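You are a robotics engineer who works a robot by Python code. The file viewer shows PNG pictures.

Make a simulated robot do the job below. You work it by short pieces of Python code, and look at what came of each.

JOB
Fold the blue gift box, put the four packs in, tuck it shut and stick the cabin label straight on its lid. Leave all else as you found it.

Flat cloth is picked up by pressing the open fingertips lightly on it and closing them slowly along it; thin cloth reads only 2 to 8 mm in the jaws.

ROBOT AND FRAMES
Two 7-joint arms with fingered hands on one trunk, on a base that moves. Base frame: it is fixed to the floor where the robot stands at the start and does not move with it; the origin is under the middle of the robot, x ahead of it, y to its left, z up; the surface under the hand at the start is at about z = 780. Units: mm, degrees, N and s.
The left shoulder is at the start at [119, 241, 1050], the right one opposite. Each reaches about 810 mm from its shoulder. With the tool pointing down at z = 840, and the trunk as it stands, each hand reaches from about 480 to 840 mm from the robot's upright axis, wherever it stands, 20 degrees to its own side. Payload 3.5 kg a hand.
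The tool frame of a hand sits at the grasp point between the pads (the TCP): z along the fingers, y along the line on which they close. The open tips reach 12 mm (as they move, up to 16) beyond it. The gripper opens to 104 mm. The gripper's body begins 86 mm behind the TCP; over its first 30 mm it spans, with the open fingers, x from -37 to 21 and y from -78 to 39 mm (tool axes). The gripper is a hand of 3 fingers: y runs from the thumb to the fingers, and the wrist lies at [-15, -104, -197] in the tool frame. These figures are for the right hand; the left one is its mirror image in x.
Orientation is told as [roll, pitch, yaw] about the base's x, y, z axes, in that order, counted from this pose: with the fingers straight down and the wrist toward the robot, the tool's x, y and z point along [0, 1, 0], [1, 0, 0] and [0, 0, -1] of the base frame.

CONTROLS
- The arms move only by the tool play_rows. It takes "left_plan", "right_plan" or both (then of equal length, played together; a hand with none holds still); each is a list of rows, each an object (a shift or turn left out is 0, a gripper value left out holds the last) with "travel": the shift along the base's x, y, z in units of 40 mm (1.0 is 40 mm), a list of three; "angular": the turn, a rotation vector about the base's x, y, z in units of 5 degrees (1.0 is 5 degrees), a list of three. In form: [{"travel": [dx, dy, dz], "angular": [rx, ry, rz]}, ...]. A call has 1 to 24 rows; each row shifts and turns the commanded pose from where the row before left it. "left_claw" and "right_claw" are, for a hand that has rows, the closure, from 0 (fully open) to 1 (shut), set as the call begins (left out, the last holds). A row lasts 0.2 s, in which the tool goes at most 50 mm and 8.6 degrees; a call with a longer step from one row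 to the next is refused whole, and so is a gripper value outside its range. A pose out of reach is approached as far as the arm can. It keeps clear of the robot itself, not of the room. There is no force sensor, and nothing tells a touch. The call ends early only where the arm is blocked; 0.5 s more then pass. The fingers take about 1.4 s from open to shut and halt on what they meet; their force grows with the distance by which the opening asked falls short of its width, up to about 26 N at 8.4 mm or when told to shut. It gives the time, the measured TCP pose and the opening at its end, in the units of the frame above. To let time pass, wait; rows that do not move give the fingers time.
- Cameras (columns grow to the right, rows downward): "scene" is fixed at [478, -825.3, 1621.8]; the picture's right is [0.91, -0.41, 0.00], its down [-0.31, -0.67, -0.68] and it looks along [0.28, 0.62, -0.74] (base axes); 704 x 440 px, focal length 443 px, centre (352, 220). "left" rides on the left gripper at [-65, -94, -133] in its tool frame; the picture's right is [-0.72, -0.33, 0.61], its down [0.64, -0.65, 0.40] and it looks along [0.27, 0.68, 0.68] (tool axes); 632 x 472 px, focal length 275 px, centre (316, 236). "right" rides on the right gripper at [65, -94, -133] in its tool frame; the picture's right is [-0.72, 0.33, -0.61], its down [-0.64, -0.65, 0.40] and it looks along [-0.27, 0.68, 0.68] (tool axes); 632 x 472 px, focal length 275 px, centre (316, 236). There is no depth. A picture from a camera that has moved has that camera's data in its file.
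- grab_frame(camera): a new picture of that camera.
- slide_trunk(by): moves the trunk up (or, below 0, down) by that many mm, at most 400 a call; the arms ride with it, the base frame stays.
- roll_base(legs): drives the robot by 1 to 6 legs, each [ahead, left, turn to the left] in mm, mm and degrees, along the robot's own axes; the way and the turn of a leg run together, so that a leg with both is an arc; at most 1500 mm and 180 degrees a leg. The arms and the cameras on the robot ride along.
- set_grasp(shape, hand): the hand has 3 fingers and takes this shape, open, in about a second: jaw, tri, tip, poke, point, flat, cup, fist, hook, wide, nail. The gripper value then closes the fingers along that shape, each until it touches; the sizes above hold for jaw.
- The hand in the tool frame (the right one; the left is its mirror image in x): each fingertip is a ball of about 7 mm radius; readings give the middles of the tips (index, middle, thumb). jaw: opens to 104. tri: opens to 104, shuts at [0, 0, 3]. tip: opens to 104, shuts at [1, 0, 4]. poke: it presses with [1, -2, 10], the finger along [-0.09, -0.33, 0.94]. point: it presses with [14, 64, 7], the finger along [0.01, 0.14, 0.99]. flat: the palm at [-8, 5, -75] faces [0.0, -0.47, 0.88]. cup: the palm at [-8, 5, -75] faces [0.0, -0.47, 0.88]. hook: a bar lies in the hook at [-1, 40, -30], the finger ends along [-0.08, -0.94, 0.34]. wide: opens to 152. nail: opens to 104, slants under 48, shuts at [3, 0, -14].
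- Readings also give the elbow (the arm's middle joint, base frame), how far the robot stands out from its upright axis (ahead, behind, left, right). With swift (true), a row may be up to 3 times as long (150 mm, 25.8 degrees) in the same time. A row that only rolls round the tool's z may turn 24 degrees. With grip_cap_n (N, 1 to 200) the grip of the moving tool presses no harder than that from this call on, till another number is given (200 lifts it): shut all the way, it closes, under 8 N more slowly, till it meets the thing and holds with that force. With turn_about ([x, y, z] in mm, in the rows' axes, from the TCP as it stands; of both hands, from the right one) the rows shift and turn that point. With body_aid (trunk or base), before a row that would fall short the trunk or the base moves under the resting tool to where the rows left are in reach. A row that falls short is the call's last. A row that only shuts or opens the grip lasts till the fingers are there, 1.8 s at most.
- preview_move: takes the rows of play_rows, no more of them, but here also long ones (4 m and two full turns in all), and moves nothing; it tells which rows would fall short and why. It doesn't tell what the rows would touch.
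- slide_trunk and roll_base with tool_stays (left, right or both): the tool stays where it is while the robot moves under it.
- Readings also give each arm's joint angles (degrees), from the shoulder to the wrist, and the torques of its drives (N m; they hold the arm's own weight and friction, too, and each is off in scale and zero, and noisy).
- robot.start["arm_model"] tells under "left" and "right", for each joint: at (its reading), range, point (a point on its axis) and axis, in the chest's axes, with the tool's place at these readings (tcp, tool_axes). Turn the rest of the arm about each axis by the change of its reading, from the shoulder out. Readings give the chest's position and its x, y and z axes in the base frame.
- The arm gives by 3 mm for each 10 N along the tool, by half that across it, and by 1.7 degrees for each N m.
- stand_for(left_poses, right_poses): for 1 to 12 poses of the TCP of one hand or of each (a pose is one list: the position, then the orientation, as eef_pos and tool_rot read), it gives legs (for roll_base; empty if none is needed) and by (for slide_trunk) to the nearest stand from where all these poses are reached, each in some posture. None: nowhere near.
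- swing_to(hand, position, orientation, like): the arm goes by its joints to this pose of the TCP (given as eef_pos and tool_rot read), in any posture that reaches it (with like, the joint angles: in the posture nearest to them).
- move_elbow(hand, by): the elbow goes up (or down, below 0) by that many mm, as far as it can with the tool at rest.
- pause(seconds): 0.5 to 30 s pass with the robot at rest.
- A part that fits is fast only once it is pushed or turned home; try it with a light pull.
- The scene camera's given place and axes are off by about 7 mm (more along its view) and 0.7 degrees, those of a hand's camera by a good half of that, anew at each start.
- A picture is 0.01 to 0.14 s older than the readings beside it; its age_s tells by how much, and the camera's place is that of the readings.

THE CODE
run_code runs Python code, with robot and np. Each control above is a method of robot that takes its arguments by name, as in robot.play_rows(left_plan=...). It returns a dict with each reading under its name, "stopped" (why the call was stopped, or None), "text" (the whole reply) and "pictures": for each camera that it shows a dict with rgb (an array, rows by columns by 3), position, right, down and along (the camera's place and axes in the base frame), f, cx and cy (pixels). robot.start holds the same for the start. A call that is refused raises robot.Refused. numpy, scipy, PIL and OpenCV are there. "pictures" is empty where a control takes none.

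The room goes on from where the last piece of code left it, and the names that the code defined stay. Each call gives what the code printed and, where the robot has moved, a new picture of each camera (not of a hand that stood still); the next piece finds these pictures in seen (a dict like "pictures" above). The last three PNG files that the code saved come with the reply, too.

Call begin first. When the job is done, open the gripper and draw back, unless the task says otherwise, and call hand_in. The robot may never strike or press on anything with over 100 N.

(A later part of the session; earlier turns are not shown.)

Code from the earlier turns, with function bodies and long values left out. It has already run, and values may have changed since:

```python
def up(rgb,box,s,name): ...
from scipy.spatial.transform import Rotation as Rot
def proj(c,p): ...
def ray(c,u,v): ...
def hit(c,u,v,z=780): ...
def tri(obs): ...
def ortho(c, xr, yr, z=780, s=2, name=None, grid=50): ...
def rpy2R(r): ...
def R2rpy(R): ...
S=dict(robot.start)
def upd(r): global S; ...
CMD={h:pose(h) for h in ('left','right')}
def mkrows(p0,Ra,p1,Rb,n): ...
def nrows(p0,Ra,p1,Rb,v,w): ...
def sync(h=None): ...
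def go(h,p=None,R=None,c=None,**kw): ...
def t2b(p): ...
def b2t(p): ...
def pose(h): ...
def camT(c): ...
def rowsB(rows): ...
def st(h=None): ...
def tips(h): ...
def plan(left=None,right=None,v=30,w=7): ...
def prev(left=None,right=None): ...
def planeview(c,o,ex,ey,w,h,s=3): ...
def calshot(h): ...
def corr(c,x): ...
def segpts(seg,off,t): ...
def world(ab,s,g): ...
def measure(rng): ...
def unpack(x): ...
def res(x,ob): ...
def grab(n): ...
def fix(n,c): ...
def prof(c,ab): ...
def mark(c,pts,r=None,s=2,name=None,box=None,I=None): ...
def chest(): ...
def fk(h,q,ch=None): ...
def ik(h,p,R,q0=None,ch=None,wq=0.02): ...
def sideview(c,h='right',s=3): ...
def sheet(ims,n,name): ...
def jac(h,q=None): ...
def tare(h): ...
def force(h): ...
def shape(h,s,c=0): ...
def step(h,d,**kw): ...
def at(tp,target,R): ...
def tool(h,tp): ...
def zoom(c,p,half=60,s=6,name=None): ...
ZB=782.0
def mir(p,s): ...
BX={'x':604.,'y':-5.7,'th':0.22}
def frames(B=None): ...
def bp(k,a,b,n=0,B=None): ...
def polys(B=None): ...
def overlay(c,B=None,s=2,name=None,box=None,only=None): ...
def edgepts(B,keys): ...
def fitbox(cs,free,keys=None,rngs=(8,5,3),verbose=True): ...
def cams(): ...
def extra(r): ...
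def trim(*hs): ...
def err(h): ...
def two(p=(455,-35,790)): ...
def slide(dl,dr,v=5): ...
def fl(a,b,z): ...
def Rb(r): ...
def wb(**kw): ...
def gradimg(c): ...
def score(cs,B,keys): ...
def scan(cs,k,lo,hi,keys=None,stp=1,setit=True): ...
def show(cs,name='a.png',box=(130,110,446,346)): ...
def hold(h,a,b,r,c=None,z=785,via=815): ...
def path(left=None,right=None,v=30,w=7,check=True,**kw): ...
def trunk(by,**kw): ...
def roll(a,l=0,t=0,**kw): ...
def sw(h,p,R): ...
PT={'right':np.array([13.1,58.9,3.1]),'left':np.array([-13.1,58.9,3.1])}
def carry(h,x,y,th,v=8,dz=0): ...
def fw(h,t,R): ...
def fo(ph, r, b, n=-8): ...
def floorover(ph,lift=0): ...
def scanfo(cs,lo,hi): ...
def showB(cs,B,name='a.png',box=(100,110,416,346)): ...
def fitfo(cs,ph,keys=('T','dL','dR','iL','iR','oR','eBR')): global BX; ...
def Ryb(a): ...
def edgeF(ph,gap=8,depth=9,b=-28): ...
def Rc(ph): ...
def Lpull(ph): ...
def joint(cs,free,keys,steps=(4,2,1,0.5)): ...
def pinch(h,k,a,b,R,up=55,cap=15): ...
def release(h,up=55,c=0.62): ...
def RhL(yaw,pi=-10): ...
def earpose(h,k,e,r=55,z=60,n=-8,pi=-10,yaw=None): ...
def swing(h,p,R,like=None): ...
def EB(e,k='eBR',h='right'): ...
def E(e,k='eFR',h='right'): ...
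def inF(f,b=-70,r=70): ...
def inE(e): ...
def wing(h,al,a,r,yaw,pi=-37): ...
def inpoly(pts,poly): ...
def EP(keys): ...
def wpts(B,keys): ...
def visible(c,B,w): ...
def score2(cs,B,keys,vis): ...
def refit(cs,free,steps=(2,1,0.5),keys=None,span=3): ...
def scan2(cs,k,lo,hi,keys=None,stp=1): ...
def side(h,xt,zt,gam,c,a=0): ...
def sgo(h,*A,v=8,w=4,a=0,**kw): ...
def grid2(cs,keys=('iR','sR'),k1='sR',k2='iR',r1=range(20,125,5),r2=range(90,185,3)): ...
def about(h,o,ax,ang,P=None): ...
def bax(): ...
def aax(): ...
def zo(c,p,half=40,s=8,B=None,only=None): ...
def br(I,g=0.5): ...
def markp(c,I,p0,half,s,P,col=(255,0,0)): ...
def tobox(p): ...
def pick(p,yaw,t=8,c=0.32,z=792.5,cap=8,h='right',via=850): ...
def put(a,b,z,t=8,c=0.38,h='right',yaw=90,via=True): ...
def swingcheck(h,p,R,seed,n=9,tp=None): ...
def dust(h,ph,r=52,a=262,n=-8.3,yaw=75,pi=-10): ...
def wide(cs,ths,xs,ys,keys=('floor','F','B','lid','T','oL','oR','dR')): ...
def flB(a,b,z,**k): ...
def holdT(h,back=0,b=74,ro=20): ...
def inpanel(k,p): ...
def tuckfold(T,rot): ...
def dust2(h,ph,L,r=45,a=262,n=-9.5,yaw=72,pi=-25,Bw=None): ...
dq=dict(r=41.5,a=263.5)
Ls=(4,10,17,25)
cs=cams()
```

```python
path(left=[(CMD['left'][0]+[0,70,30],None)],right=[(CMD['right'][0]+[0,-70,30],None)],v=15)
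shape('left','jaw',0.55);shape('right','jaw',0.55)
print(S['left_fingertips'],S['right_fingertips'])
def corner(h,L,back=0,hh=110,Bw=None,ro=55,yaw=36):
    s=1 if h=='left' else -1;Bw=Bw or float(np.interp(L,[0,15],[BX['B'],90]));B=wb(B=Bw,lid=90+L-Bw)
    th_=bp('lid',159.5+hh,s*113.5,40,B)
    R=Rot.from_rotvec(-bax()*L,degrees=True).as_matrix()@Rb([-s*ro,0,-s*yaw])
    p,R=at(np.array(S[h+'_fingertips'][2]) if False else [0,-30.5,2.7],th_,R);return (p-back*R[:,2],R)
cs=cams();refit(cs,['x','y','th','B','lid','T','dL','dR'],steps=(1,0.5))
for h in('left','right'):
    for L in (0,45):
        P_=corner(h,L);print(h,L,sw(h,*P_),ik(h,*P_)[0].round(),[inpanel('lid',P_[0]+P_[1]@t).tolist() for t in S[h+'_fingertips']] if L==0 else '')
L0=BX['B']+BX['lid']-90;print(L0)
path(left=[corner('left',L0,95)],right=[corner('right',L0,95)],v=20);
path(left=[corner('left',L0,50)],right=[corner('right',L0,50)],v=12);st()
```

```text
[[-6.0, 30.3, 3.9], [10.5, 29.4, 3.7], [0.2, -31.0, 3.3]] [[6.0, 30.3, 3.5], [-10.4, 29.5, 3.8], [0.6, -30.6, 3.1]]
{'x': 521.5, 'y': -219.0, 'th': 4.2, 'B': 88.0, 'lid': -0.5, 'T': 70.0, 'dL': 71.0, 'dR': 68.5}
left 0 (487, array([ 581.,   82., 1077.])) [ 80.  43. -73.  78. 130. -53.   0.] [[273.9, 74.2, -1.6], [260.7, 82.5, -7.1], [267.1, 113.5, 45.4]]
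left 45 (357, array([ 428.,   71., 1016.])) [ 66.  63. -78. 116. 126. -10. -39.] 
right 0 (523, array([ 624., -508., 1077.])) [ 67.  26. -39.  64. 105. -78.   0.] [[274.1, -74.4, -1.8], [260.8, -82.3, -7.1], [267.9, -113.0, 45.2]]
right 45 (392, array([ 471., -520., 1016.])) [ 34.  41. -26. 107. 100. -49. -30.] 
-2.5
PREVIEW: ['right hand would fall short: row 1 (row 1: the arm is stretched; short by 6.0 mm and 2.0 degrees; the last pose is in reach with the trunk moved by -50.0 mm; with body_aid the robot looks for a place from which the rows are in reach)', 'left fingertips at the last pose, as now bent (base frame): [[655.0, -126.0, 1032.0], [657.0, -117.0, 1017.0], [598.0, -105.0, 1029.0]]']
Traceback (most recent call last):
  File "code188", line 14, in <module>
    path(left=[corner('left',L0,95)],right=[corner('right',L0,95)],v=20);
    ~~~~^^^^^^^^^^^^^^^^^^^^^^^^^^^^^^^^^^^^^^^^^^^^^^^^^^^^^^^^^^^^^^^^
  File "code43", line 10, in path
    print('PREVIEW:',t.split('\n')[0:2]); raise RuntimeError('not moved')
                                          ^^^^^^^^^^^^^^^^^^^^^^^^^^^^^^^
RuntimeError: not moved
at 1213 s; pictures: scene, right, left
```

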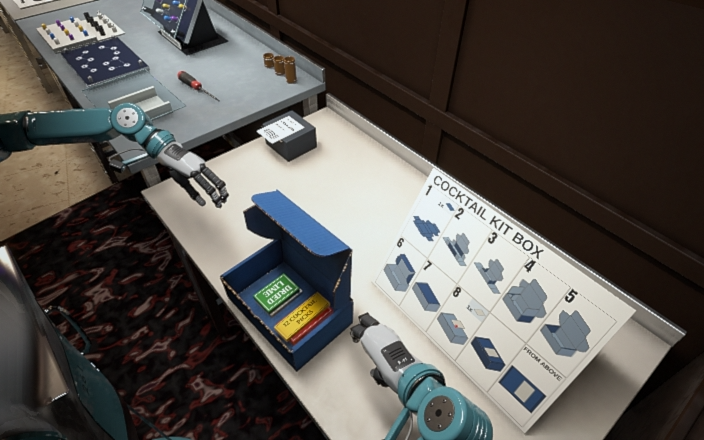

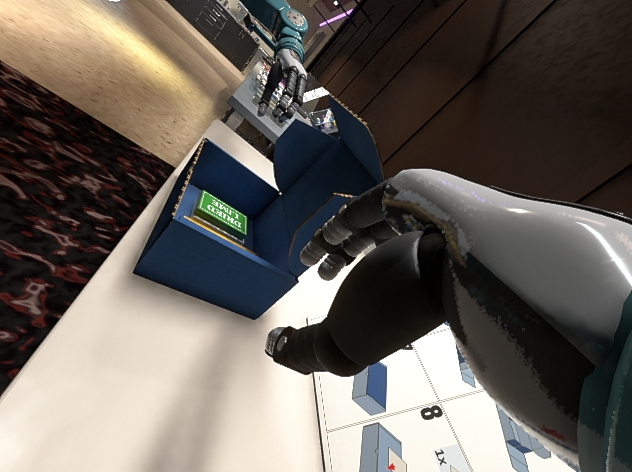

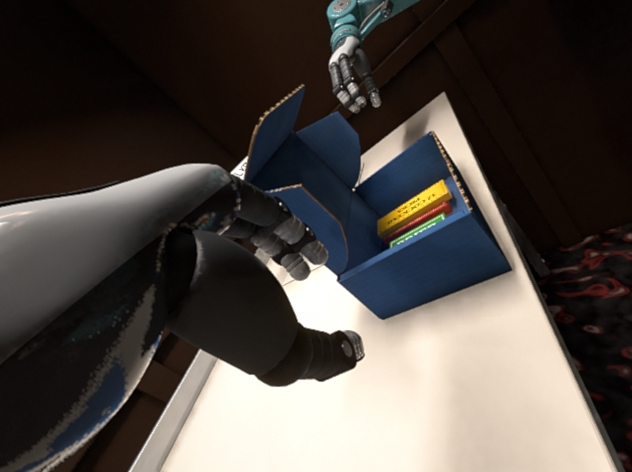

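```python
path(left=[(CMD['left'][0]+[0,30,20],None)],right=[(CMD['right'][0]+[0,-30,20],None)],v=15)
roll(30,0)
def corner(h,L,back=0,hh=110,Bw=None,ro=55,yaw=36,r=38.5,out=0,bb=113.5):
    s=1 if h=='left' else -1;Bw=Bw or float(np.interp(L,[0,15],[BX['B'],90]));B=wb(B=Bw,lid=90+L-Bw)
    th_=bp('lid',159.5+hh,s*(bb+out),r,B)
    R=Rot.from_rotvec(-bax()*L,degrees=True).as_matrix()@Rb([-s*ro,0,-s*yaw])
    p,R=at([0,-30.5,2.7],th_,R);return (p-back*R[:,2],R)
def both(*A,v=6,w=3,**k): return path(left=[corner('left',*a,**k) for a in A],right=[corner('right',*a,**k) for a in A],v=v,w=w)
both((L0,45),out=65,v=20,w=6)
both((L0,45),v=12);st()
cs=cams();refit(cs,['x','y','th','B','lid','T','dL','dR'],steps=(1,0.5));showB(cs,BX,'a.png',box=(130,100,446,336))
```

```text
base [  54. -226.    0.] 0.7 chest [ 116. -223. 1160.]
left pos [ 606.1  -85.5 1002.8] rpy [-56.4   1.7 -32.1] err [-0.4 -0.3  1. ] 0.4 open 46.6 q [78.0, 44.9, -64.7, 76.5, 127.6, -61.6, 3.6] elb [ 349.  215. 1083.]
right pos [ 624.6 -338.3 1001.9] rpy [56.4  2.1 40.2] err [-0.5  0.6  0.1] 0.1 open 46.7 q [71.4, 29.4, -40.8, 61.6, 109.5, -81.7, 1.6] elb [ 390. -589. 1047.]
{'x': 520.5, 'y': -218.0, 'th': 4.6, 'B': 88.0, 'lid': 0.0, 'T': 68.5, 'dL': 67.0, 'dR': 65.0}
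at 1219 s; pictures: scene, right, left, a.png
```

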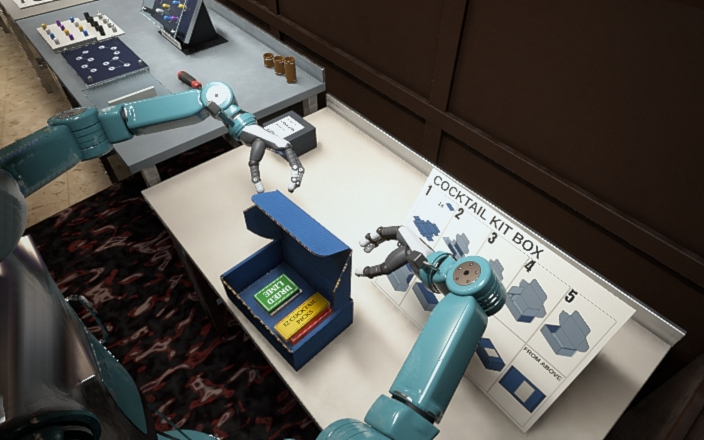

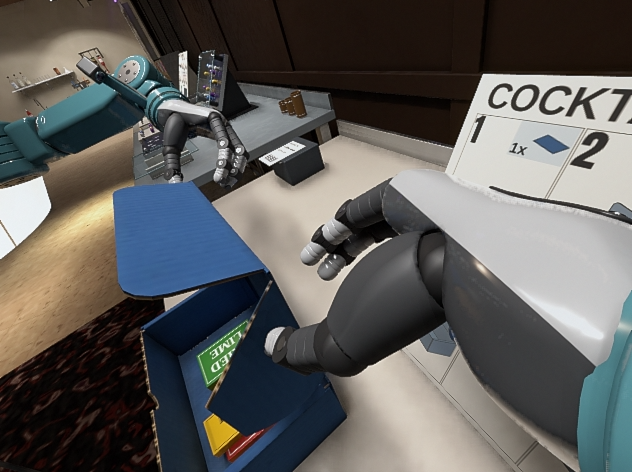

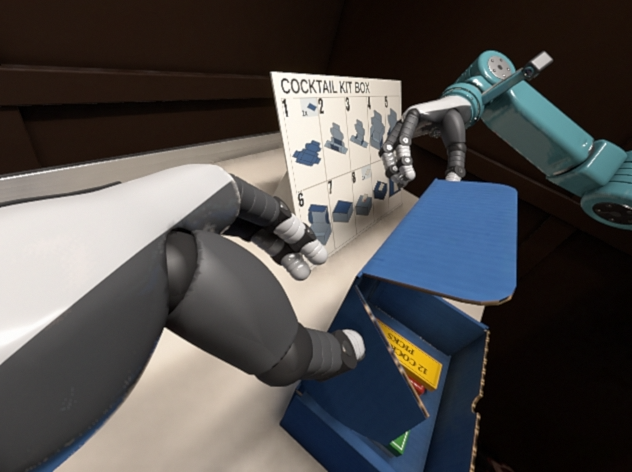

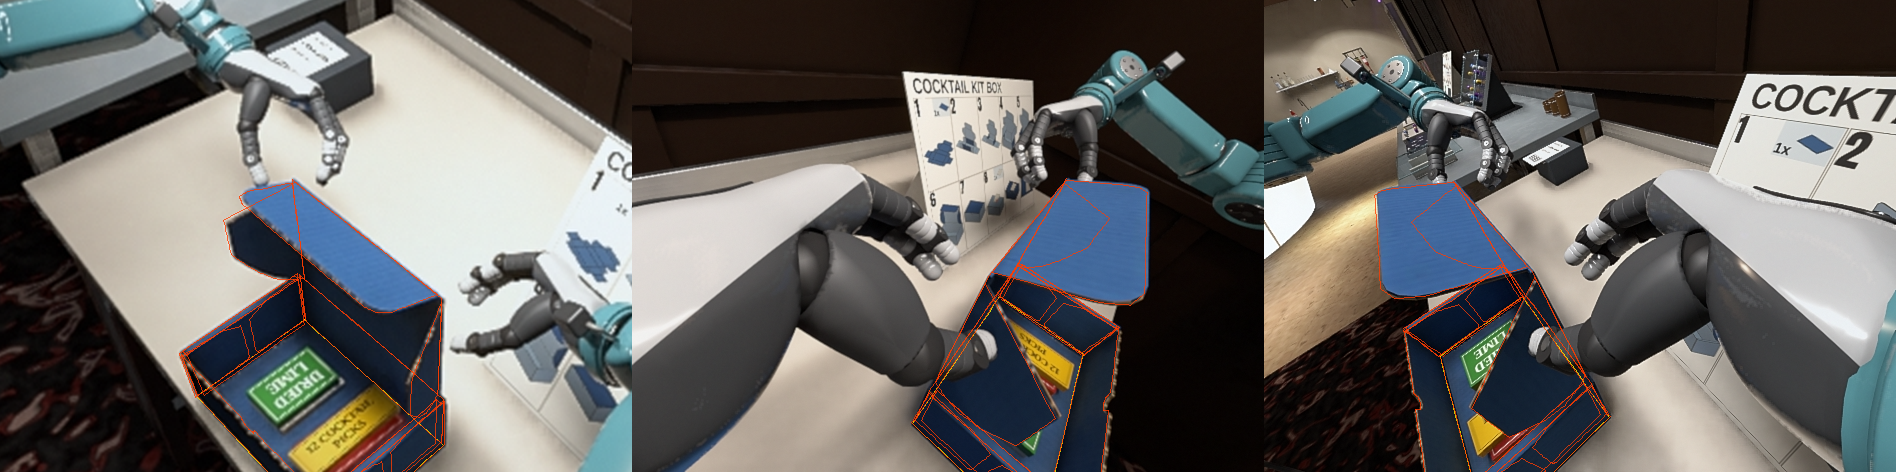

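```python
L0=-2
both((L0,12),out=16,v=8);both((L0,0),v=4);print(err('left'),err('right'))
BX.update(dL=92,dR=92)
cs=cams();refit(cs,['x','y','th','lid','dL','dR'],steps=(2,1,0.5))
both((3,),(8,),(14,),v=4,w=2);print(err('left'),err('right'))
cs=cams();BX['B']=89;scan2(cs,'lid',0,25,keys=['lid','T','dL','dR']);refit(cs,['x','y','th','B','lid','T','dL','dR'],steps=(2,1,0.5));showB(cs,BX,'a.png',box=(130,100,446,336))
print([inpanel('lid',t).tolist() for t in tips('left')],[inpanel('lid',t).tolist() for t in tips('right')])
```

```text
[1.1 0.1 0.1] [-1.5  0.3  0.5]
{'x': 519.5, 'y': -216.5, 'th': 5.0, 'lid': 0.0, 'dL': 90.5, 'dR': 87.5}
[0.1 0.4 0.9] [-1.1  0.9 -0.7]
lid [(15.0, 292.4), (1.0, 89.0), (4.0, 79.3)]
{'x': 519.0, 'y': -218.0, 'th': 5.4, 'B': 89.0, 'lid': 15.0, 'T': 63.5, 'dL': 89.0, 'dR': 89.5}
[[274.6, 75.7, -8.4], [261.2, 84.0, -13.4], [269.7, 115.8, 38.9]] [[273.4, -71.2, -6.7], [260.3, -80.5, -10.8], [269.3, -111.2, 43.1]]
at 1225 s; pictures: scene, right, left, a.png
```

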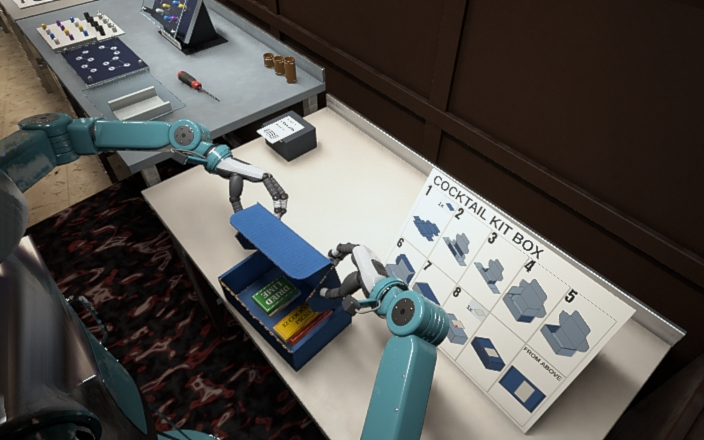

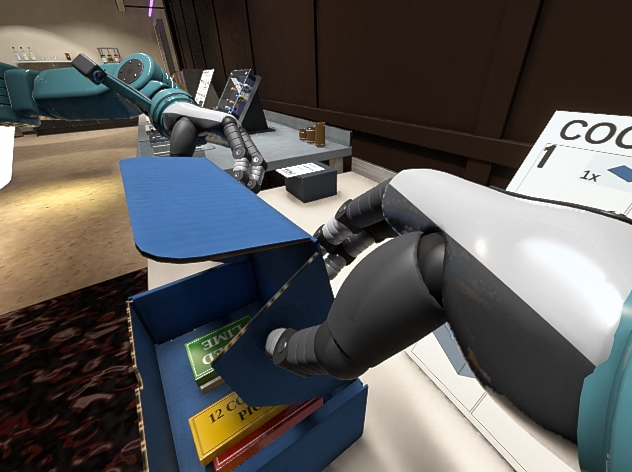

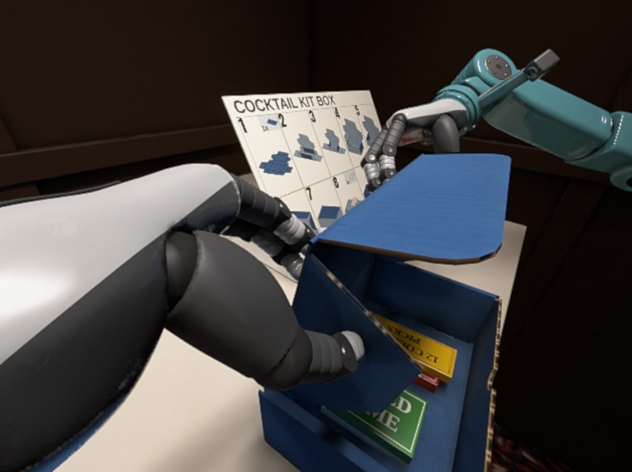

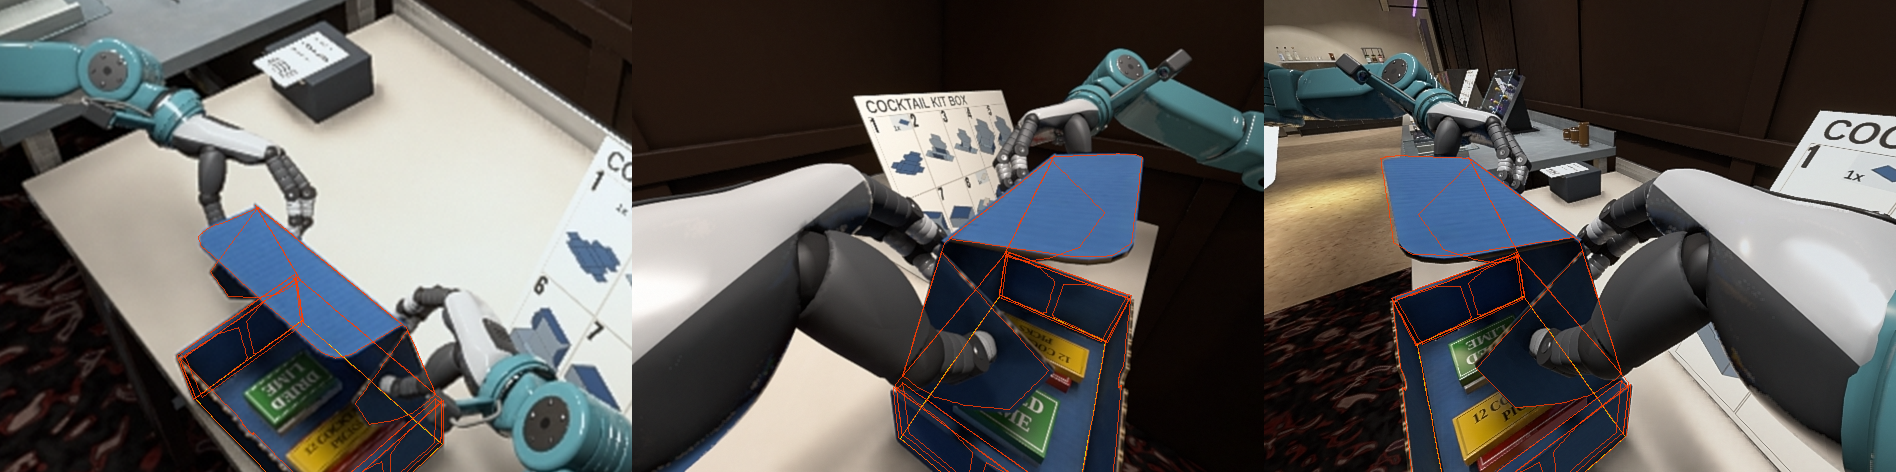

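```python
BX.update(y=-217,th=5.0,x=519.5,B=90)
for L in (20,27,34,41,48):
    both((L,),v=4,w=2,bb=112,Bw=90);print(L,err('left'),err('right'))
    if max(np.linalg.norm(err('left')),np.linalg.norm(err('right')))>5:break
cs=cams();scan2(cs,'lid',20,55,keys=['lid','T','dL','dR']);refit(cs,['x','y','th','B','lid','T','dL','dR'],steps=(2,1,0.5));showB(cs,BX,'a.png',box=(130,130,446,366))
```

```text
20 [-1.7  0.1 -0.1] [ 0.1 -0.1 -0.5]
27 [-0.7  2.1  1.6] [ 0.1  0.3 -0.1]
34 [0.4 1.  0.4] [ 0.3  0.6 -0.4]
41 [-0.8  0.4  0.3] [ 0.2  0.7 -1.2]
48 [-1.6  0.4 -0.9] [-0.7  0.8 -0.9]
lid [(47.0, 229.4), (27.0, 157.7), (36.0, 135.7)]
{'x': 514.5, 'y': -219.0, 'th': 5.0, 'B': 90.0, 'lid': 46.0, 'T': 66.5, 'dL': 93.5, 'dR': 93.0}
at 1232 s; pictures: scene, right, left, a.png
```

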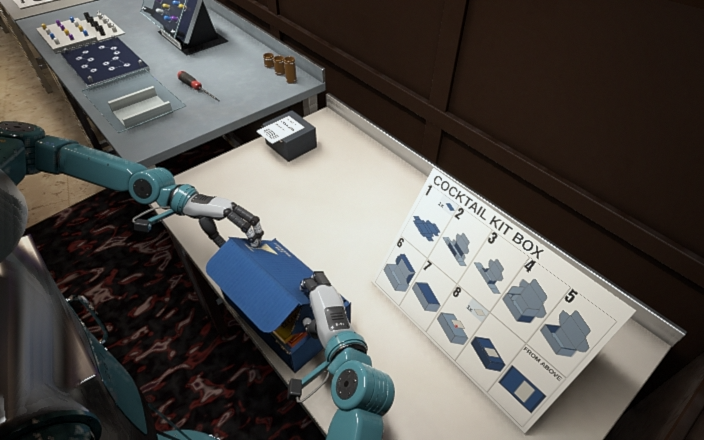

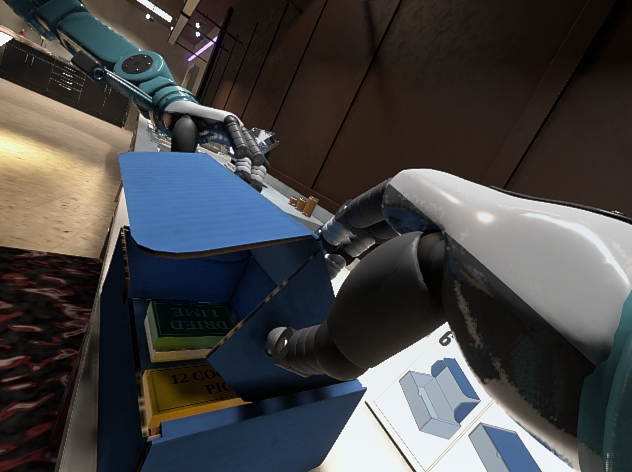

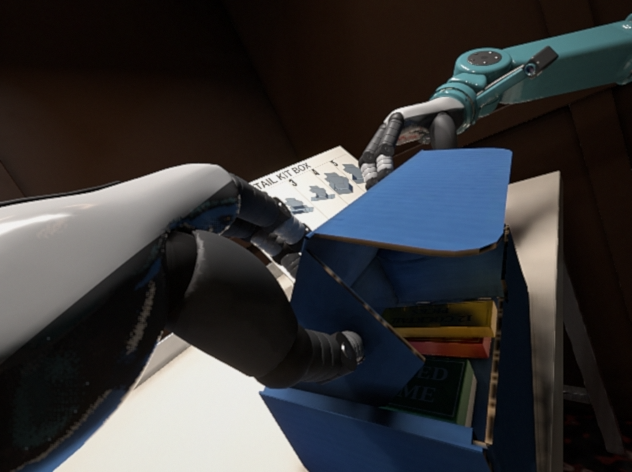

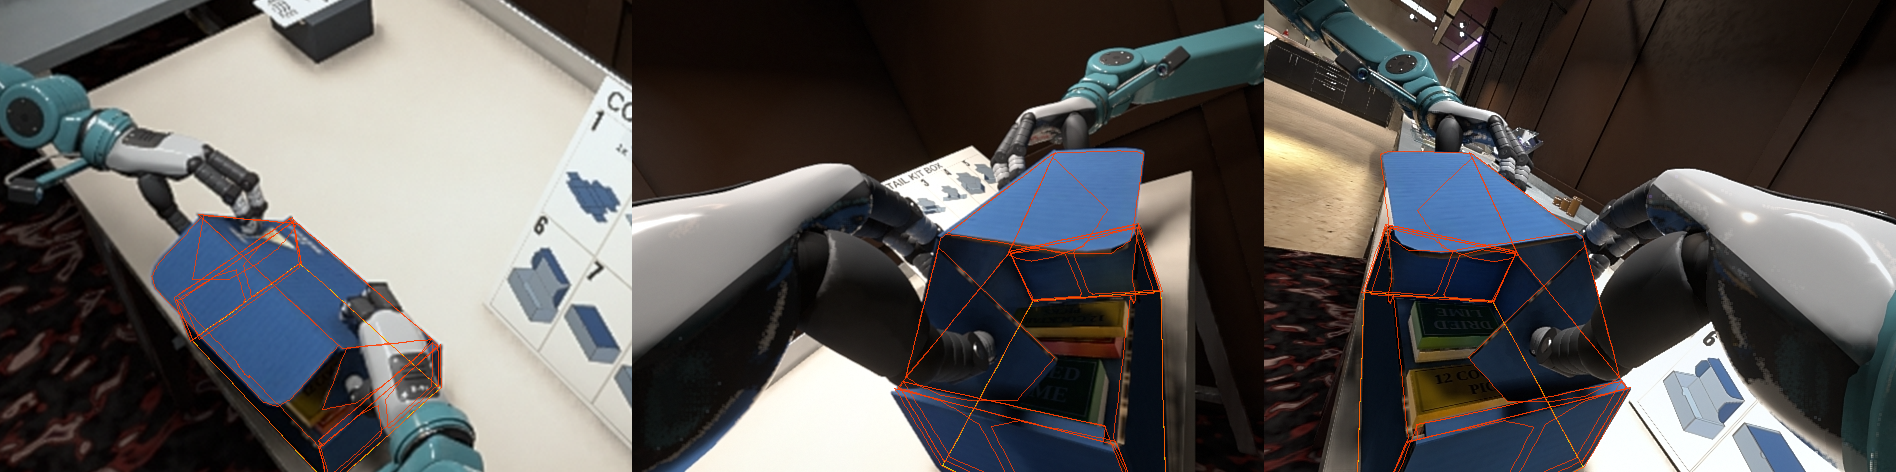

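```python
BX.update(x=515,y=-218)
both((47,),v=3,bb=119,Bw=90)
both((40,),(33,),(26,),v=4,w=2,bb=120,Bw=90)
cs=cams();scan2(cs,'lid',15,55,keys=['lid','T','dL','dR'])
both((22,25),v=8,bb=130,Bw=90);both((22,40),v=15,bb=190,Bw=90)
upd(robot.pause(seconds=1))
cs=cams();scan2(cs,'lid',10,55,keys=['lid','T','dL','dR']);refit(cs,['x','y','th','B','lid','T','dL','dR'],steps=(2,1,0.5));showB(cs,BX,'a.png',box=(130,130,446,366))
```

```text
lid [(35.0, 293.2), (26.0, 157.4), (44.0, 157.0)]
lid [(36.0, 358.6), (26.0, 138.1), (51.0, 105.4)]
{'x': 509.0, 'y': -219.0, 'th': 5.4, 'B': 90.0, 'lid': 34.0, 'T': 65.5, 'dL': 84.5, 'dR': 88.0}
at 1240 s; pictures: scene, right, left, a.png
```

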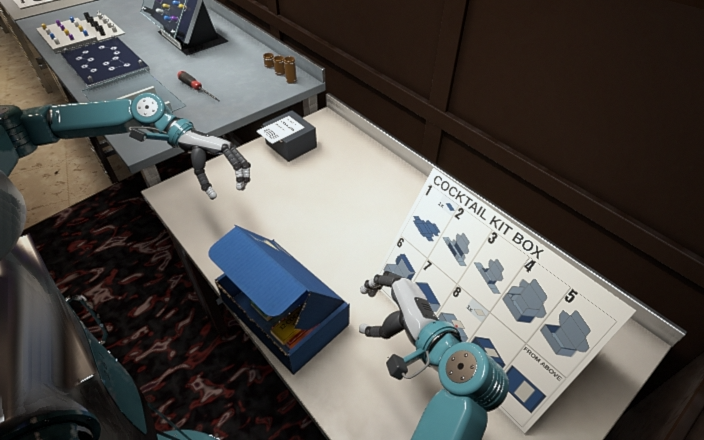

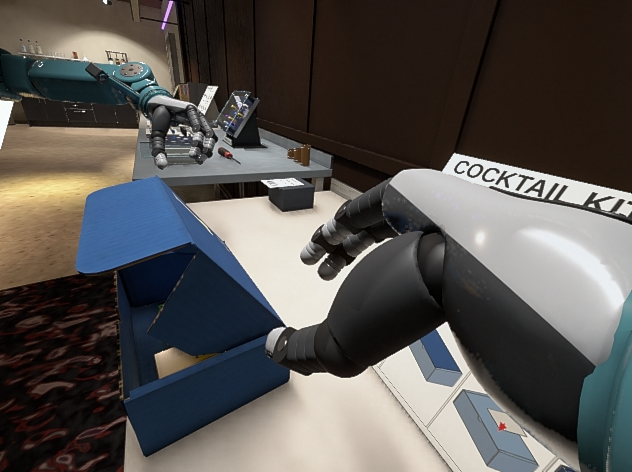

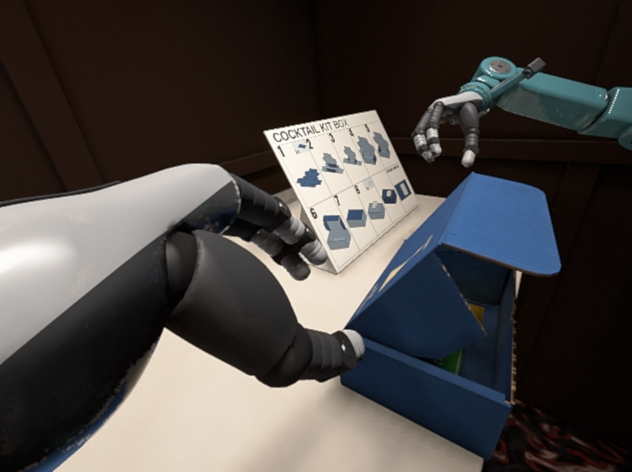

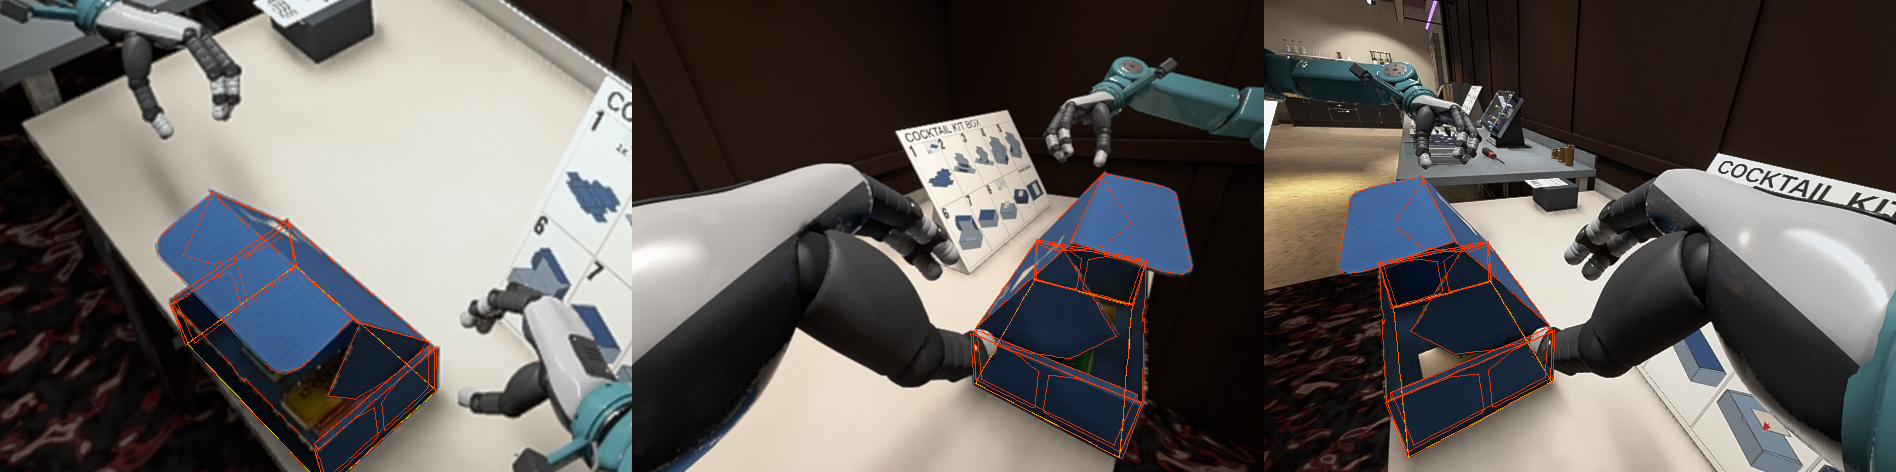

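```python
path(left=[([540,30,1030],Rb([0,-20,-75]))],right=[([540,-470,1030],Rb([0,-25,55]))],v=25)
shape('left','point');shape('right','point')
roll(-120,0)
def lidpush(L,n=-9,hh=105,b=35,h='left',pi=-15,yaw=85):
    s=1 if h=='left' else -1
    return at(PT[h],bp('lid',159.5+hh,b,n,wb(lid=90+L-BX['B'])),Rb([0,pi,-s*yaw]))
def tuckpush(L,T,n=-9.5,s_=52,b=-30,pi=-25,yaw=55):
    return at(PT['right'],bp('T',309+s_,b,n,wb(lid=90+L-BX['B'],T=T)),Rb([0,pi,yaw]))
for P_ in (lidpush(34),lidpush(90)): print(sw('left',*P_))
for P_ in (tuckpush(40,66),tuckpush(45,108),tuckpush(62,108)): print(sw('right',*P_),tobox(P_[0]+P_[1]@PT['right']))
P_=lidpush(34,n=-30);Q_=tuckpush(34,66,n=-35)
path(left=[(P_[0]+[0,90,40],P_[1]),P_],right=[(Q_[0]+[0,-90,30],Q_[1]),Q_],v=20);st()
cs=cams();refit(cs,['x','y','th','B','lid','T'],steps=(1,0.5));showB(cs,BX,'a.png',box=(130,130,446,366))
```

```text
base [ -62. -223.    0.] 0.2 chest [  -3. -224. 1161.]
(509, array([ 521.,   31., 1105.]))
(473, array([ 467.,   26., 1022.]))
(338, array([ 349., -473., 1084.])) [-72.2 -30.  192.3]
(361, array([ 360., -472., 1038.])) [-61.3 -30.  146.7]
(366, array([ 347., -473.,  995.])) [-73.9 -30.  103.6]
left pos [ 547.9 -122.4  952.7] rpy [ -0.1 -14.9 -79.7] err [-2.7 -3.8 -1. ] 0.2 open 0.0 q [80.6, 27.8, -60.5, 63.1, 107.4, -67.6, -56.4] elb [ 279.  139. 1077.]
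right pos [ 428.9 -312.4  990.6] rpy [ -0.1 -25.1  60.4] err [-2.6 -1.6  1.5] 0.1 open 95.8 q [51.1, 44.8, -35.6, 120.8, 73.3, -56.4, -5.9] elb [ 187. -661. 1003.]
{'x': 510.5, 'y': -218.5, 'th': 5.6, 'B': 90.0, 'lid': 34.0, 'T': 64.0}
at 1250 s; pictures: scene, right, left, a.png
```

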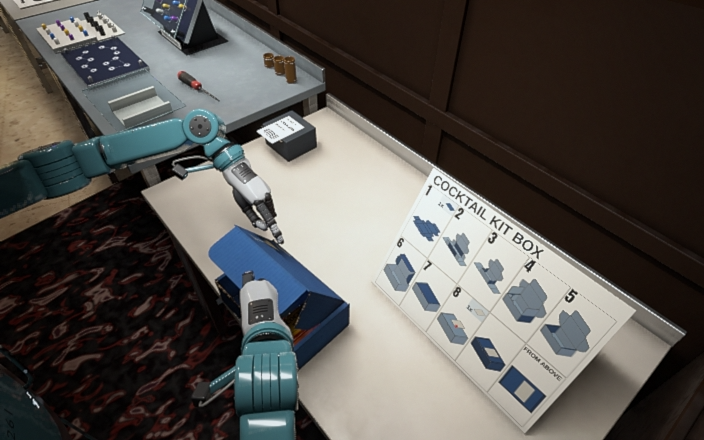

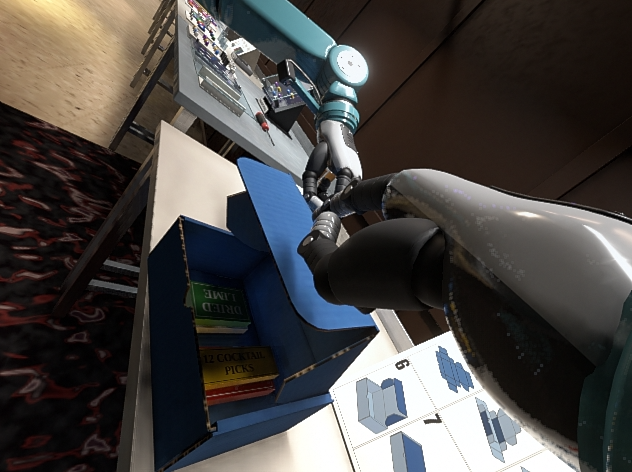

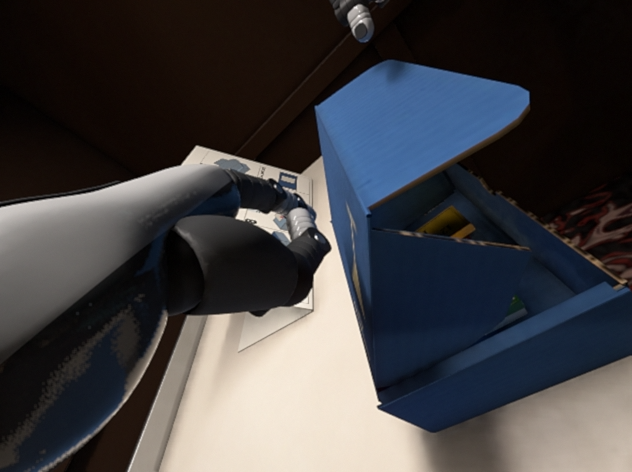

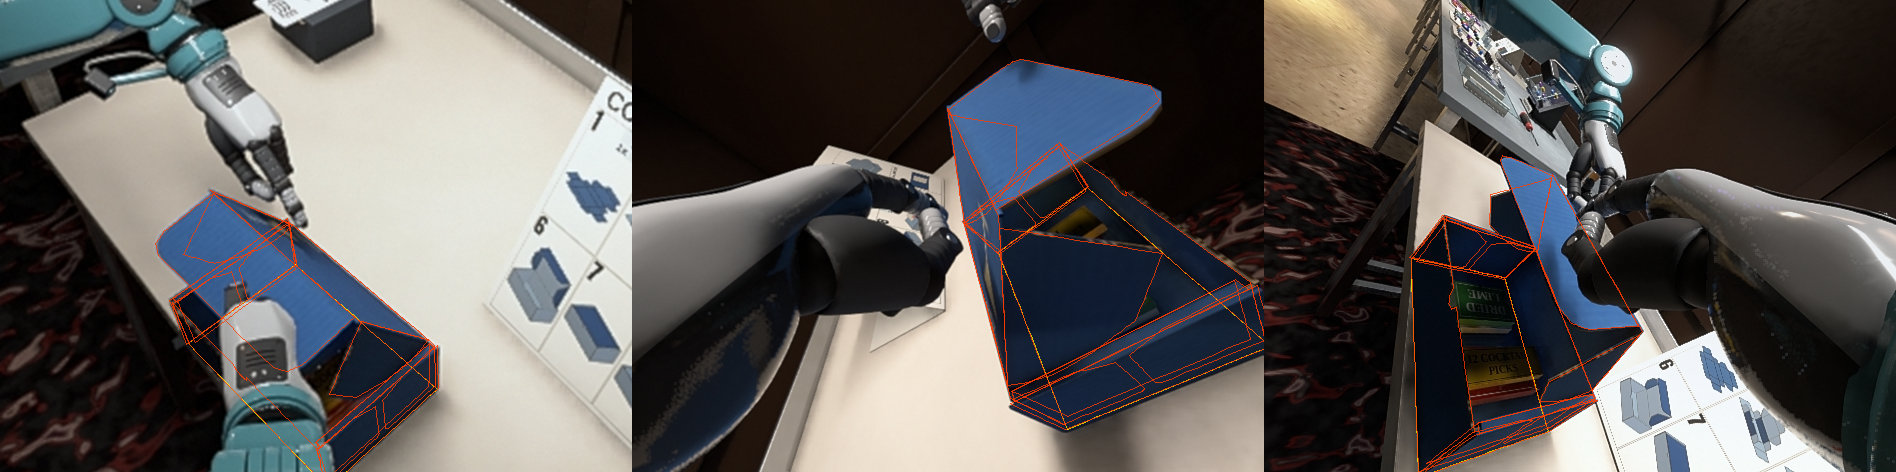

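```python
sq=[(34,64),(38,72),(41,82),(43,92),(45,101),(46,109)]
path(left=[lidpush(L,n=-13) for L,T in sq],right=[tuckpush(L,T) for L,T in sq],v=5);print(err('left'),err('right'))
BX.update(lid=46,T=106)
cs=cams();scan2(cs,'lid',35,65,keys=['lid','dL','dR']);scan2(cs,'T',80,125);refit(cs,['x','y','th','B','lid','T'],steps=(1,0.5));showB(cs,BX,'a.png',box=(130,130,446,366))
print('tip',tobox(bp('T',386.5,0)),np.linalg.norm(bp('T',386.5,0)-bp('lid',159.5,0)),inpanel('T',tips('right')[0]),inpanel('lid',tips('left')[0]))
```

```text
[ 0.1 -0.4  1. ] [-1.8  0.8  2.6]
lid [(40.0, 186.9), (56.0, 60.8), (61.0, 58.1)]
T [(109.0, 59.5), (107.0, 58.4), (100.0, 58.4)]
{'x': 519.0, 'y': -218.5, 'th': 6.8, 'B': 92.5, 'lid': 41.5, 'T': 100.0}
tip [-76.5   0.  127.8] 155.98922271430504 [369.7 -28.3  -7.2] [269.3  34.2  -9.1]
at 1255 s; pictures: scene, right, left, a.png
```

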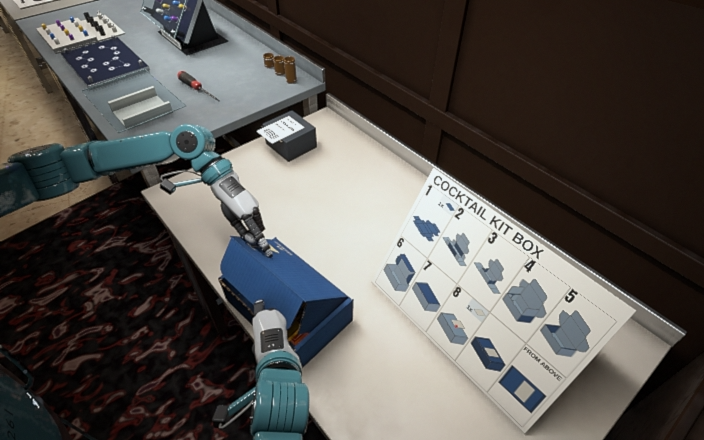

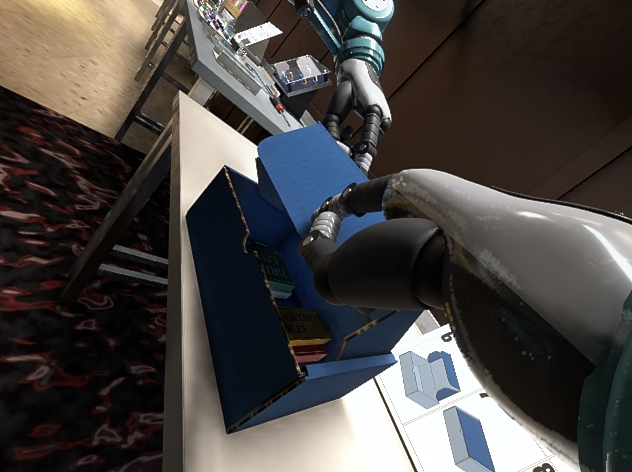

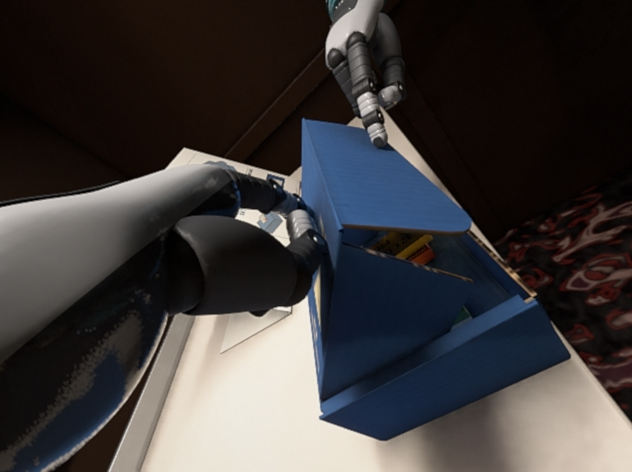

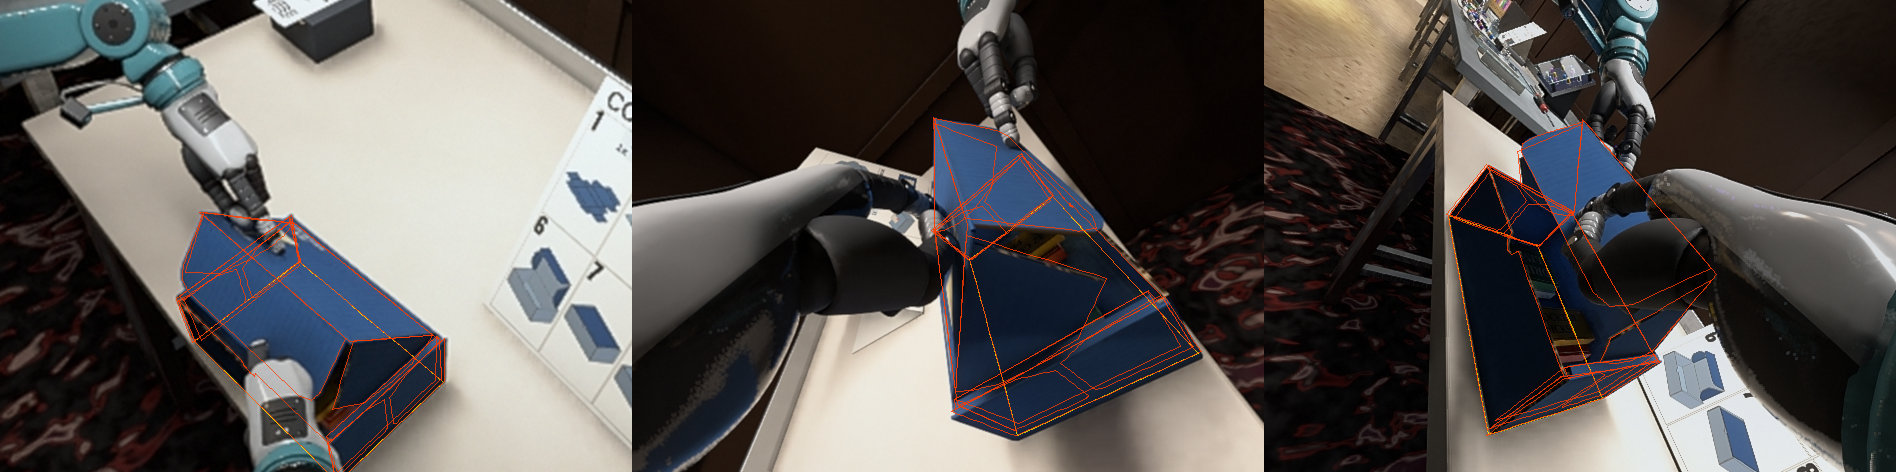

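```python
BX.update(B=90,lid=44)
refit(cs,['x','y','th','lid','T','F','dL','dR'],steps=(1,0.5));print(inpanel('T',tips('right')[0]),inpanel('lid',tips('left')[0]))
Lc=BX['lid'];Tc=BX['T']
path(left=[lidpush(Lc,n=-11,hh=100,b=20),lidpush(Lc,n=-9.5,hh=62,b=10)],v=6)
sq=[(Lc+1.5,Tc+4),(Lc+3,Tc+7),(Lc+5,110)]
path(left=[lidpush(L,n=-8.5,hh=62,b=10) for L,T in sq],right=[tuckpush(L,T,n=-7.5,s_=58,b=-25) for L,T in sq],v=3);print(err('left'),err('right'))
BX.update(lid=Lc+5,T=108)
cs=cams();refit(cs,['x','y','th','lid','T'],steps=(2,1,0.5));showB(cs,BX,'a.png',box=(130,130,446,366))
print('tip',tobox(bp('T',386.5,0)),np.linalg.norm(bp('T',386.5,0)-bp('lid',159.5,0)),inpanel('T',tips('right')[0]),inpanel('lid',tips('left')[0]))
```

```text
{'x': 520.0, 'y': -218.5, 'th': 7.2, 'lid': 45.5, 'T': 94.0, 'F': 87.5, 'dL': 89.0, 'dR': 89.0}
[369.4 -27.6  -5.7] [272.1  34.3  -8.8]
[-1.7 -2.7 -0.6] [-2.  -0.4 -0.3]
{'x': 522.0, 'y': -219.0, 'th': 6.8, 'lid': 49.5, 'T': 105.0}
tip [-70.5   0.  110.1] 149.5293137727912 [371.6 -25.2  -6.8] [224.7   7.4  -6.5]
at 1260 s; pictures: scene, right, left, a.png
```

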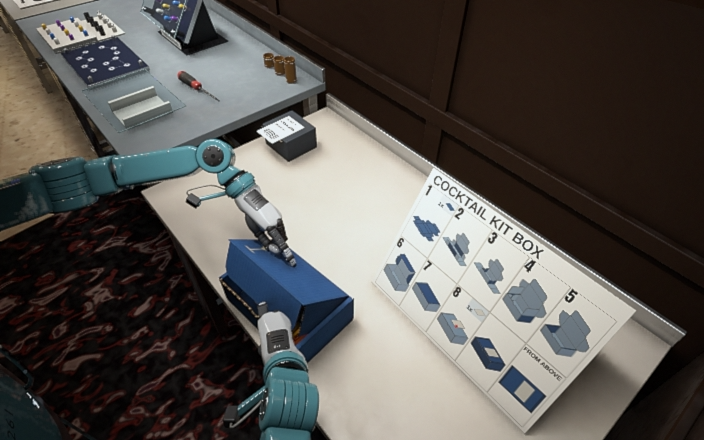

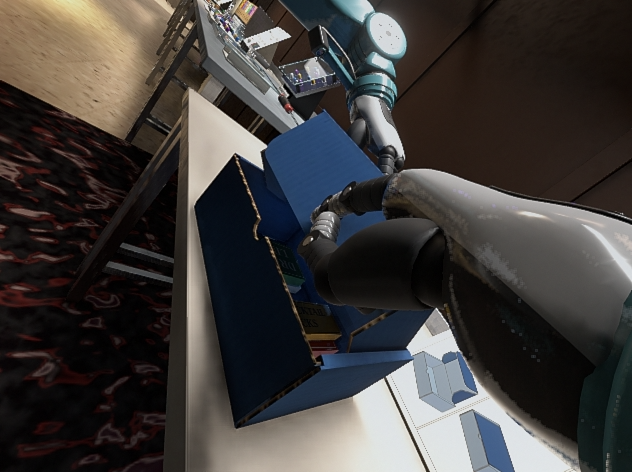

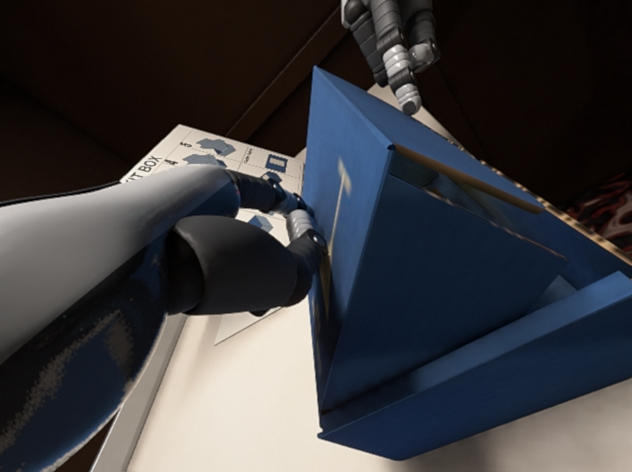

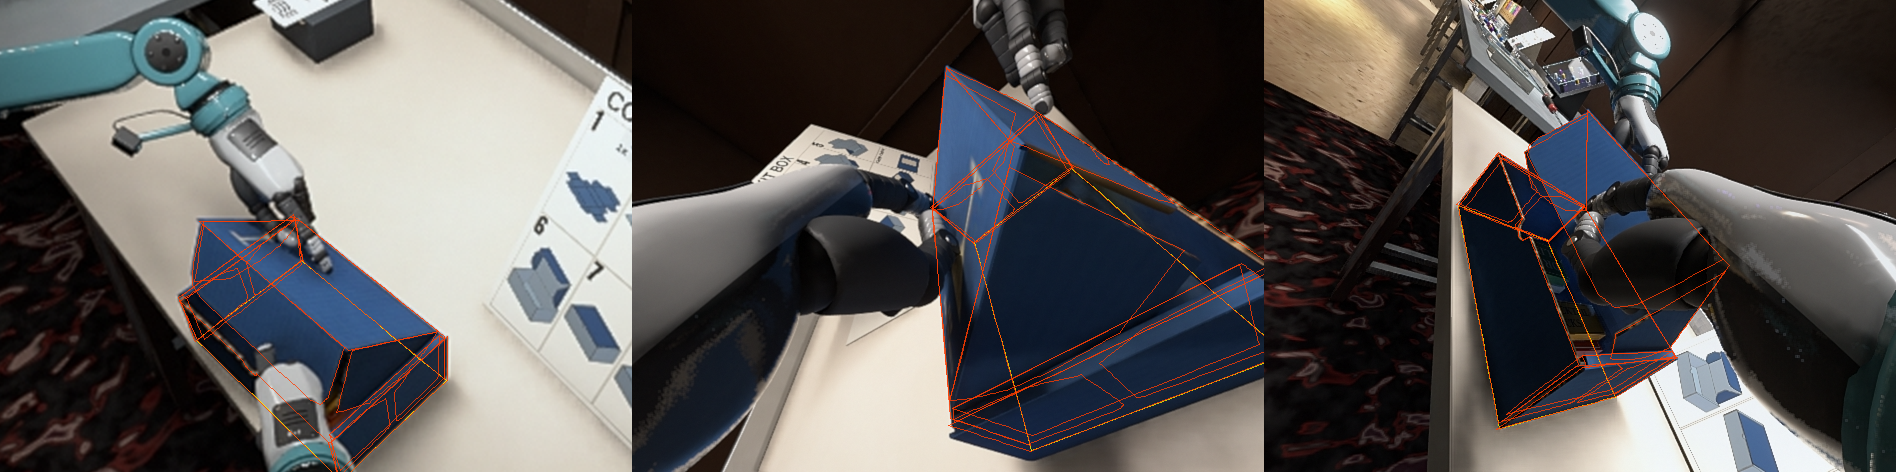

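```python
sq=[(51,108,60),(53,110,57),(55,110,54)]
path(left=[lidpush(L,n=-6.5,hh=65,b=8) for L,T,s_ in sq],right=[tuckpush(L,T,n=-6.8,s_=s_,b=-25) for L,T,s_ in sq],v=3);print(err('left'),err('right'))
BX.update(lid=55,T=108)
cs=cams();refit(cs,['x','y','th','lid','T'],steps=(2,1,0.5));showB(cs,BX,'a.png',box=(130,130,446,366))
print('tip',tobox(bp('T',386.5,0)),np.linalg.norm(bp('T',386.5,0)-bp('lid',159.5,0)),inpanel('T',tips('right')[0]),inpanel('lid',tips('left')[0]))
br(zoom(cs[2],fl(-72,0,ZB+90),130,3),0.6).save('b.png')
```

```text
[ 1.3 -1.2  1.1] [-2.5  0.1  1.4]
{'x': 521.5, 'y': -220.0, 'th': 7.0, 'lid': 52.5, 'T': 107.0}
tip [-69.2  -0.  101.4] 146.90648955138906 [368.  -23.7  -5.9] [224.6   7.1  -6.3]
at 1262 s; pictures: scene, right, a.png, b.png
```

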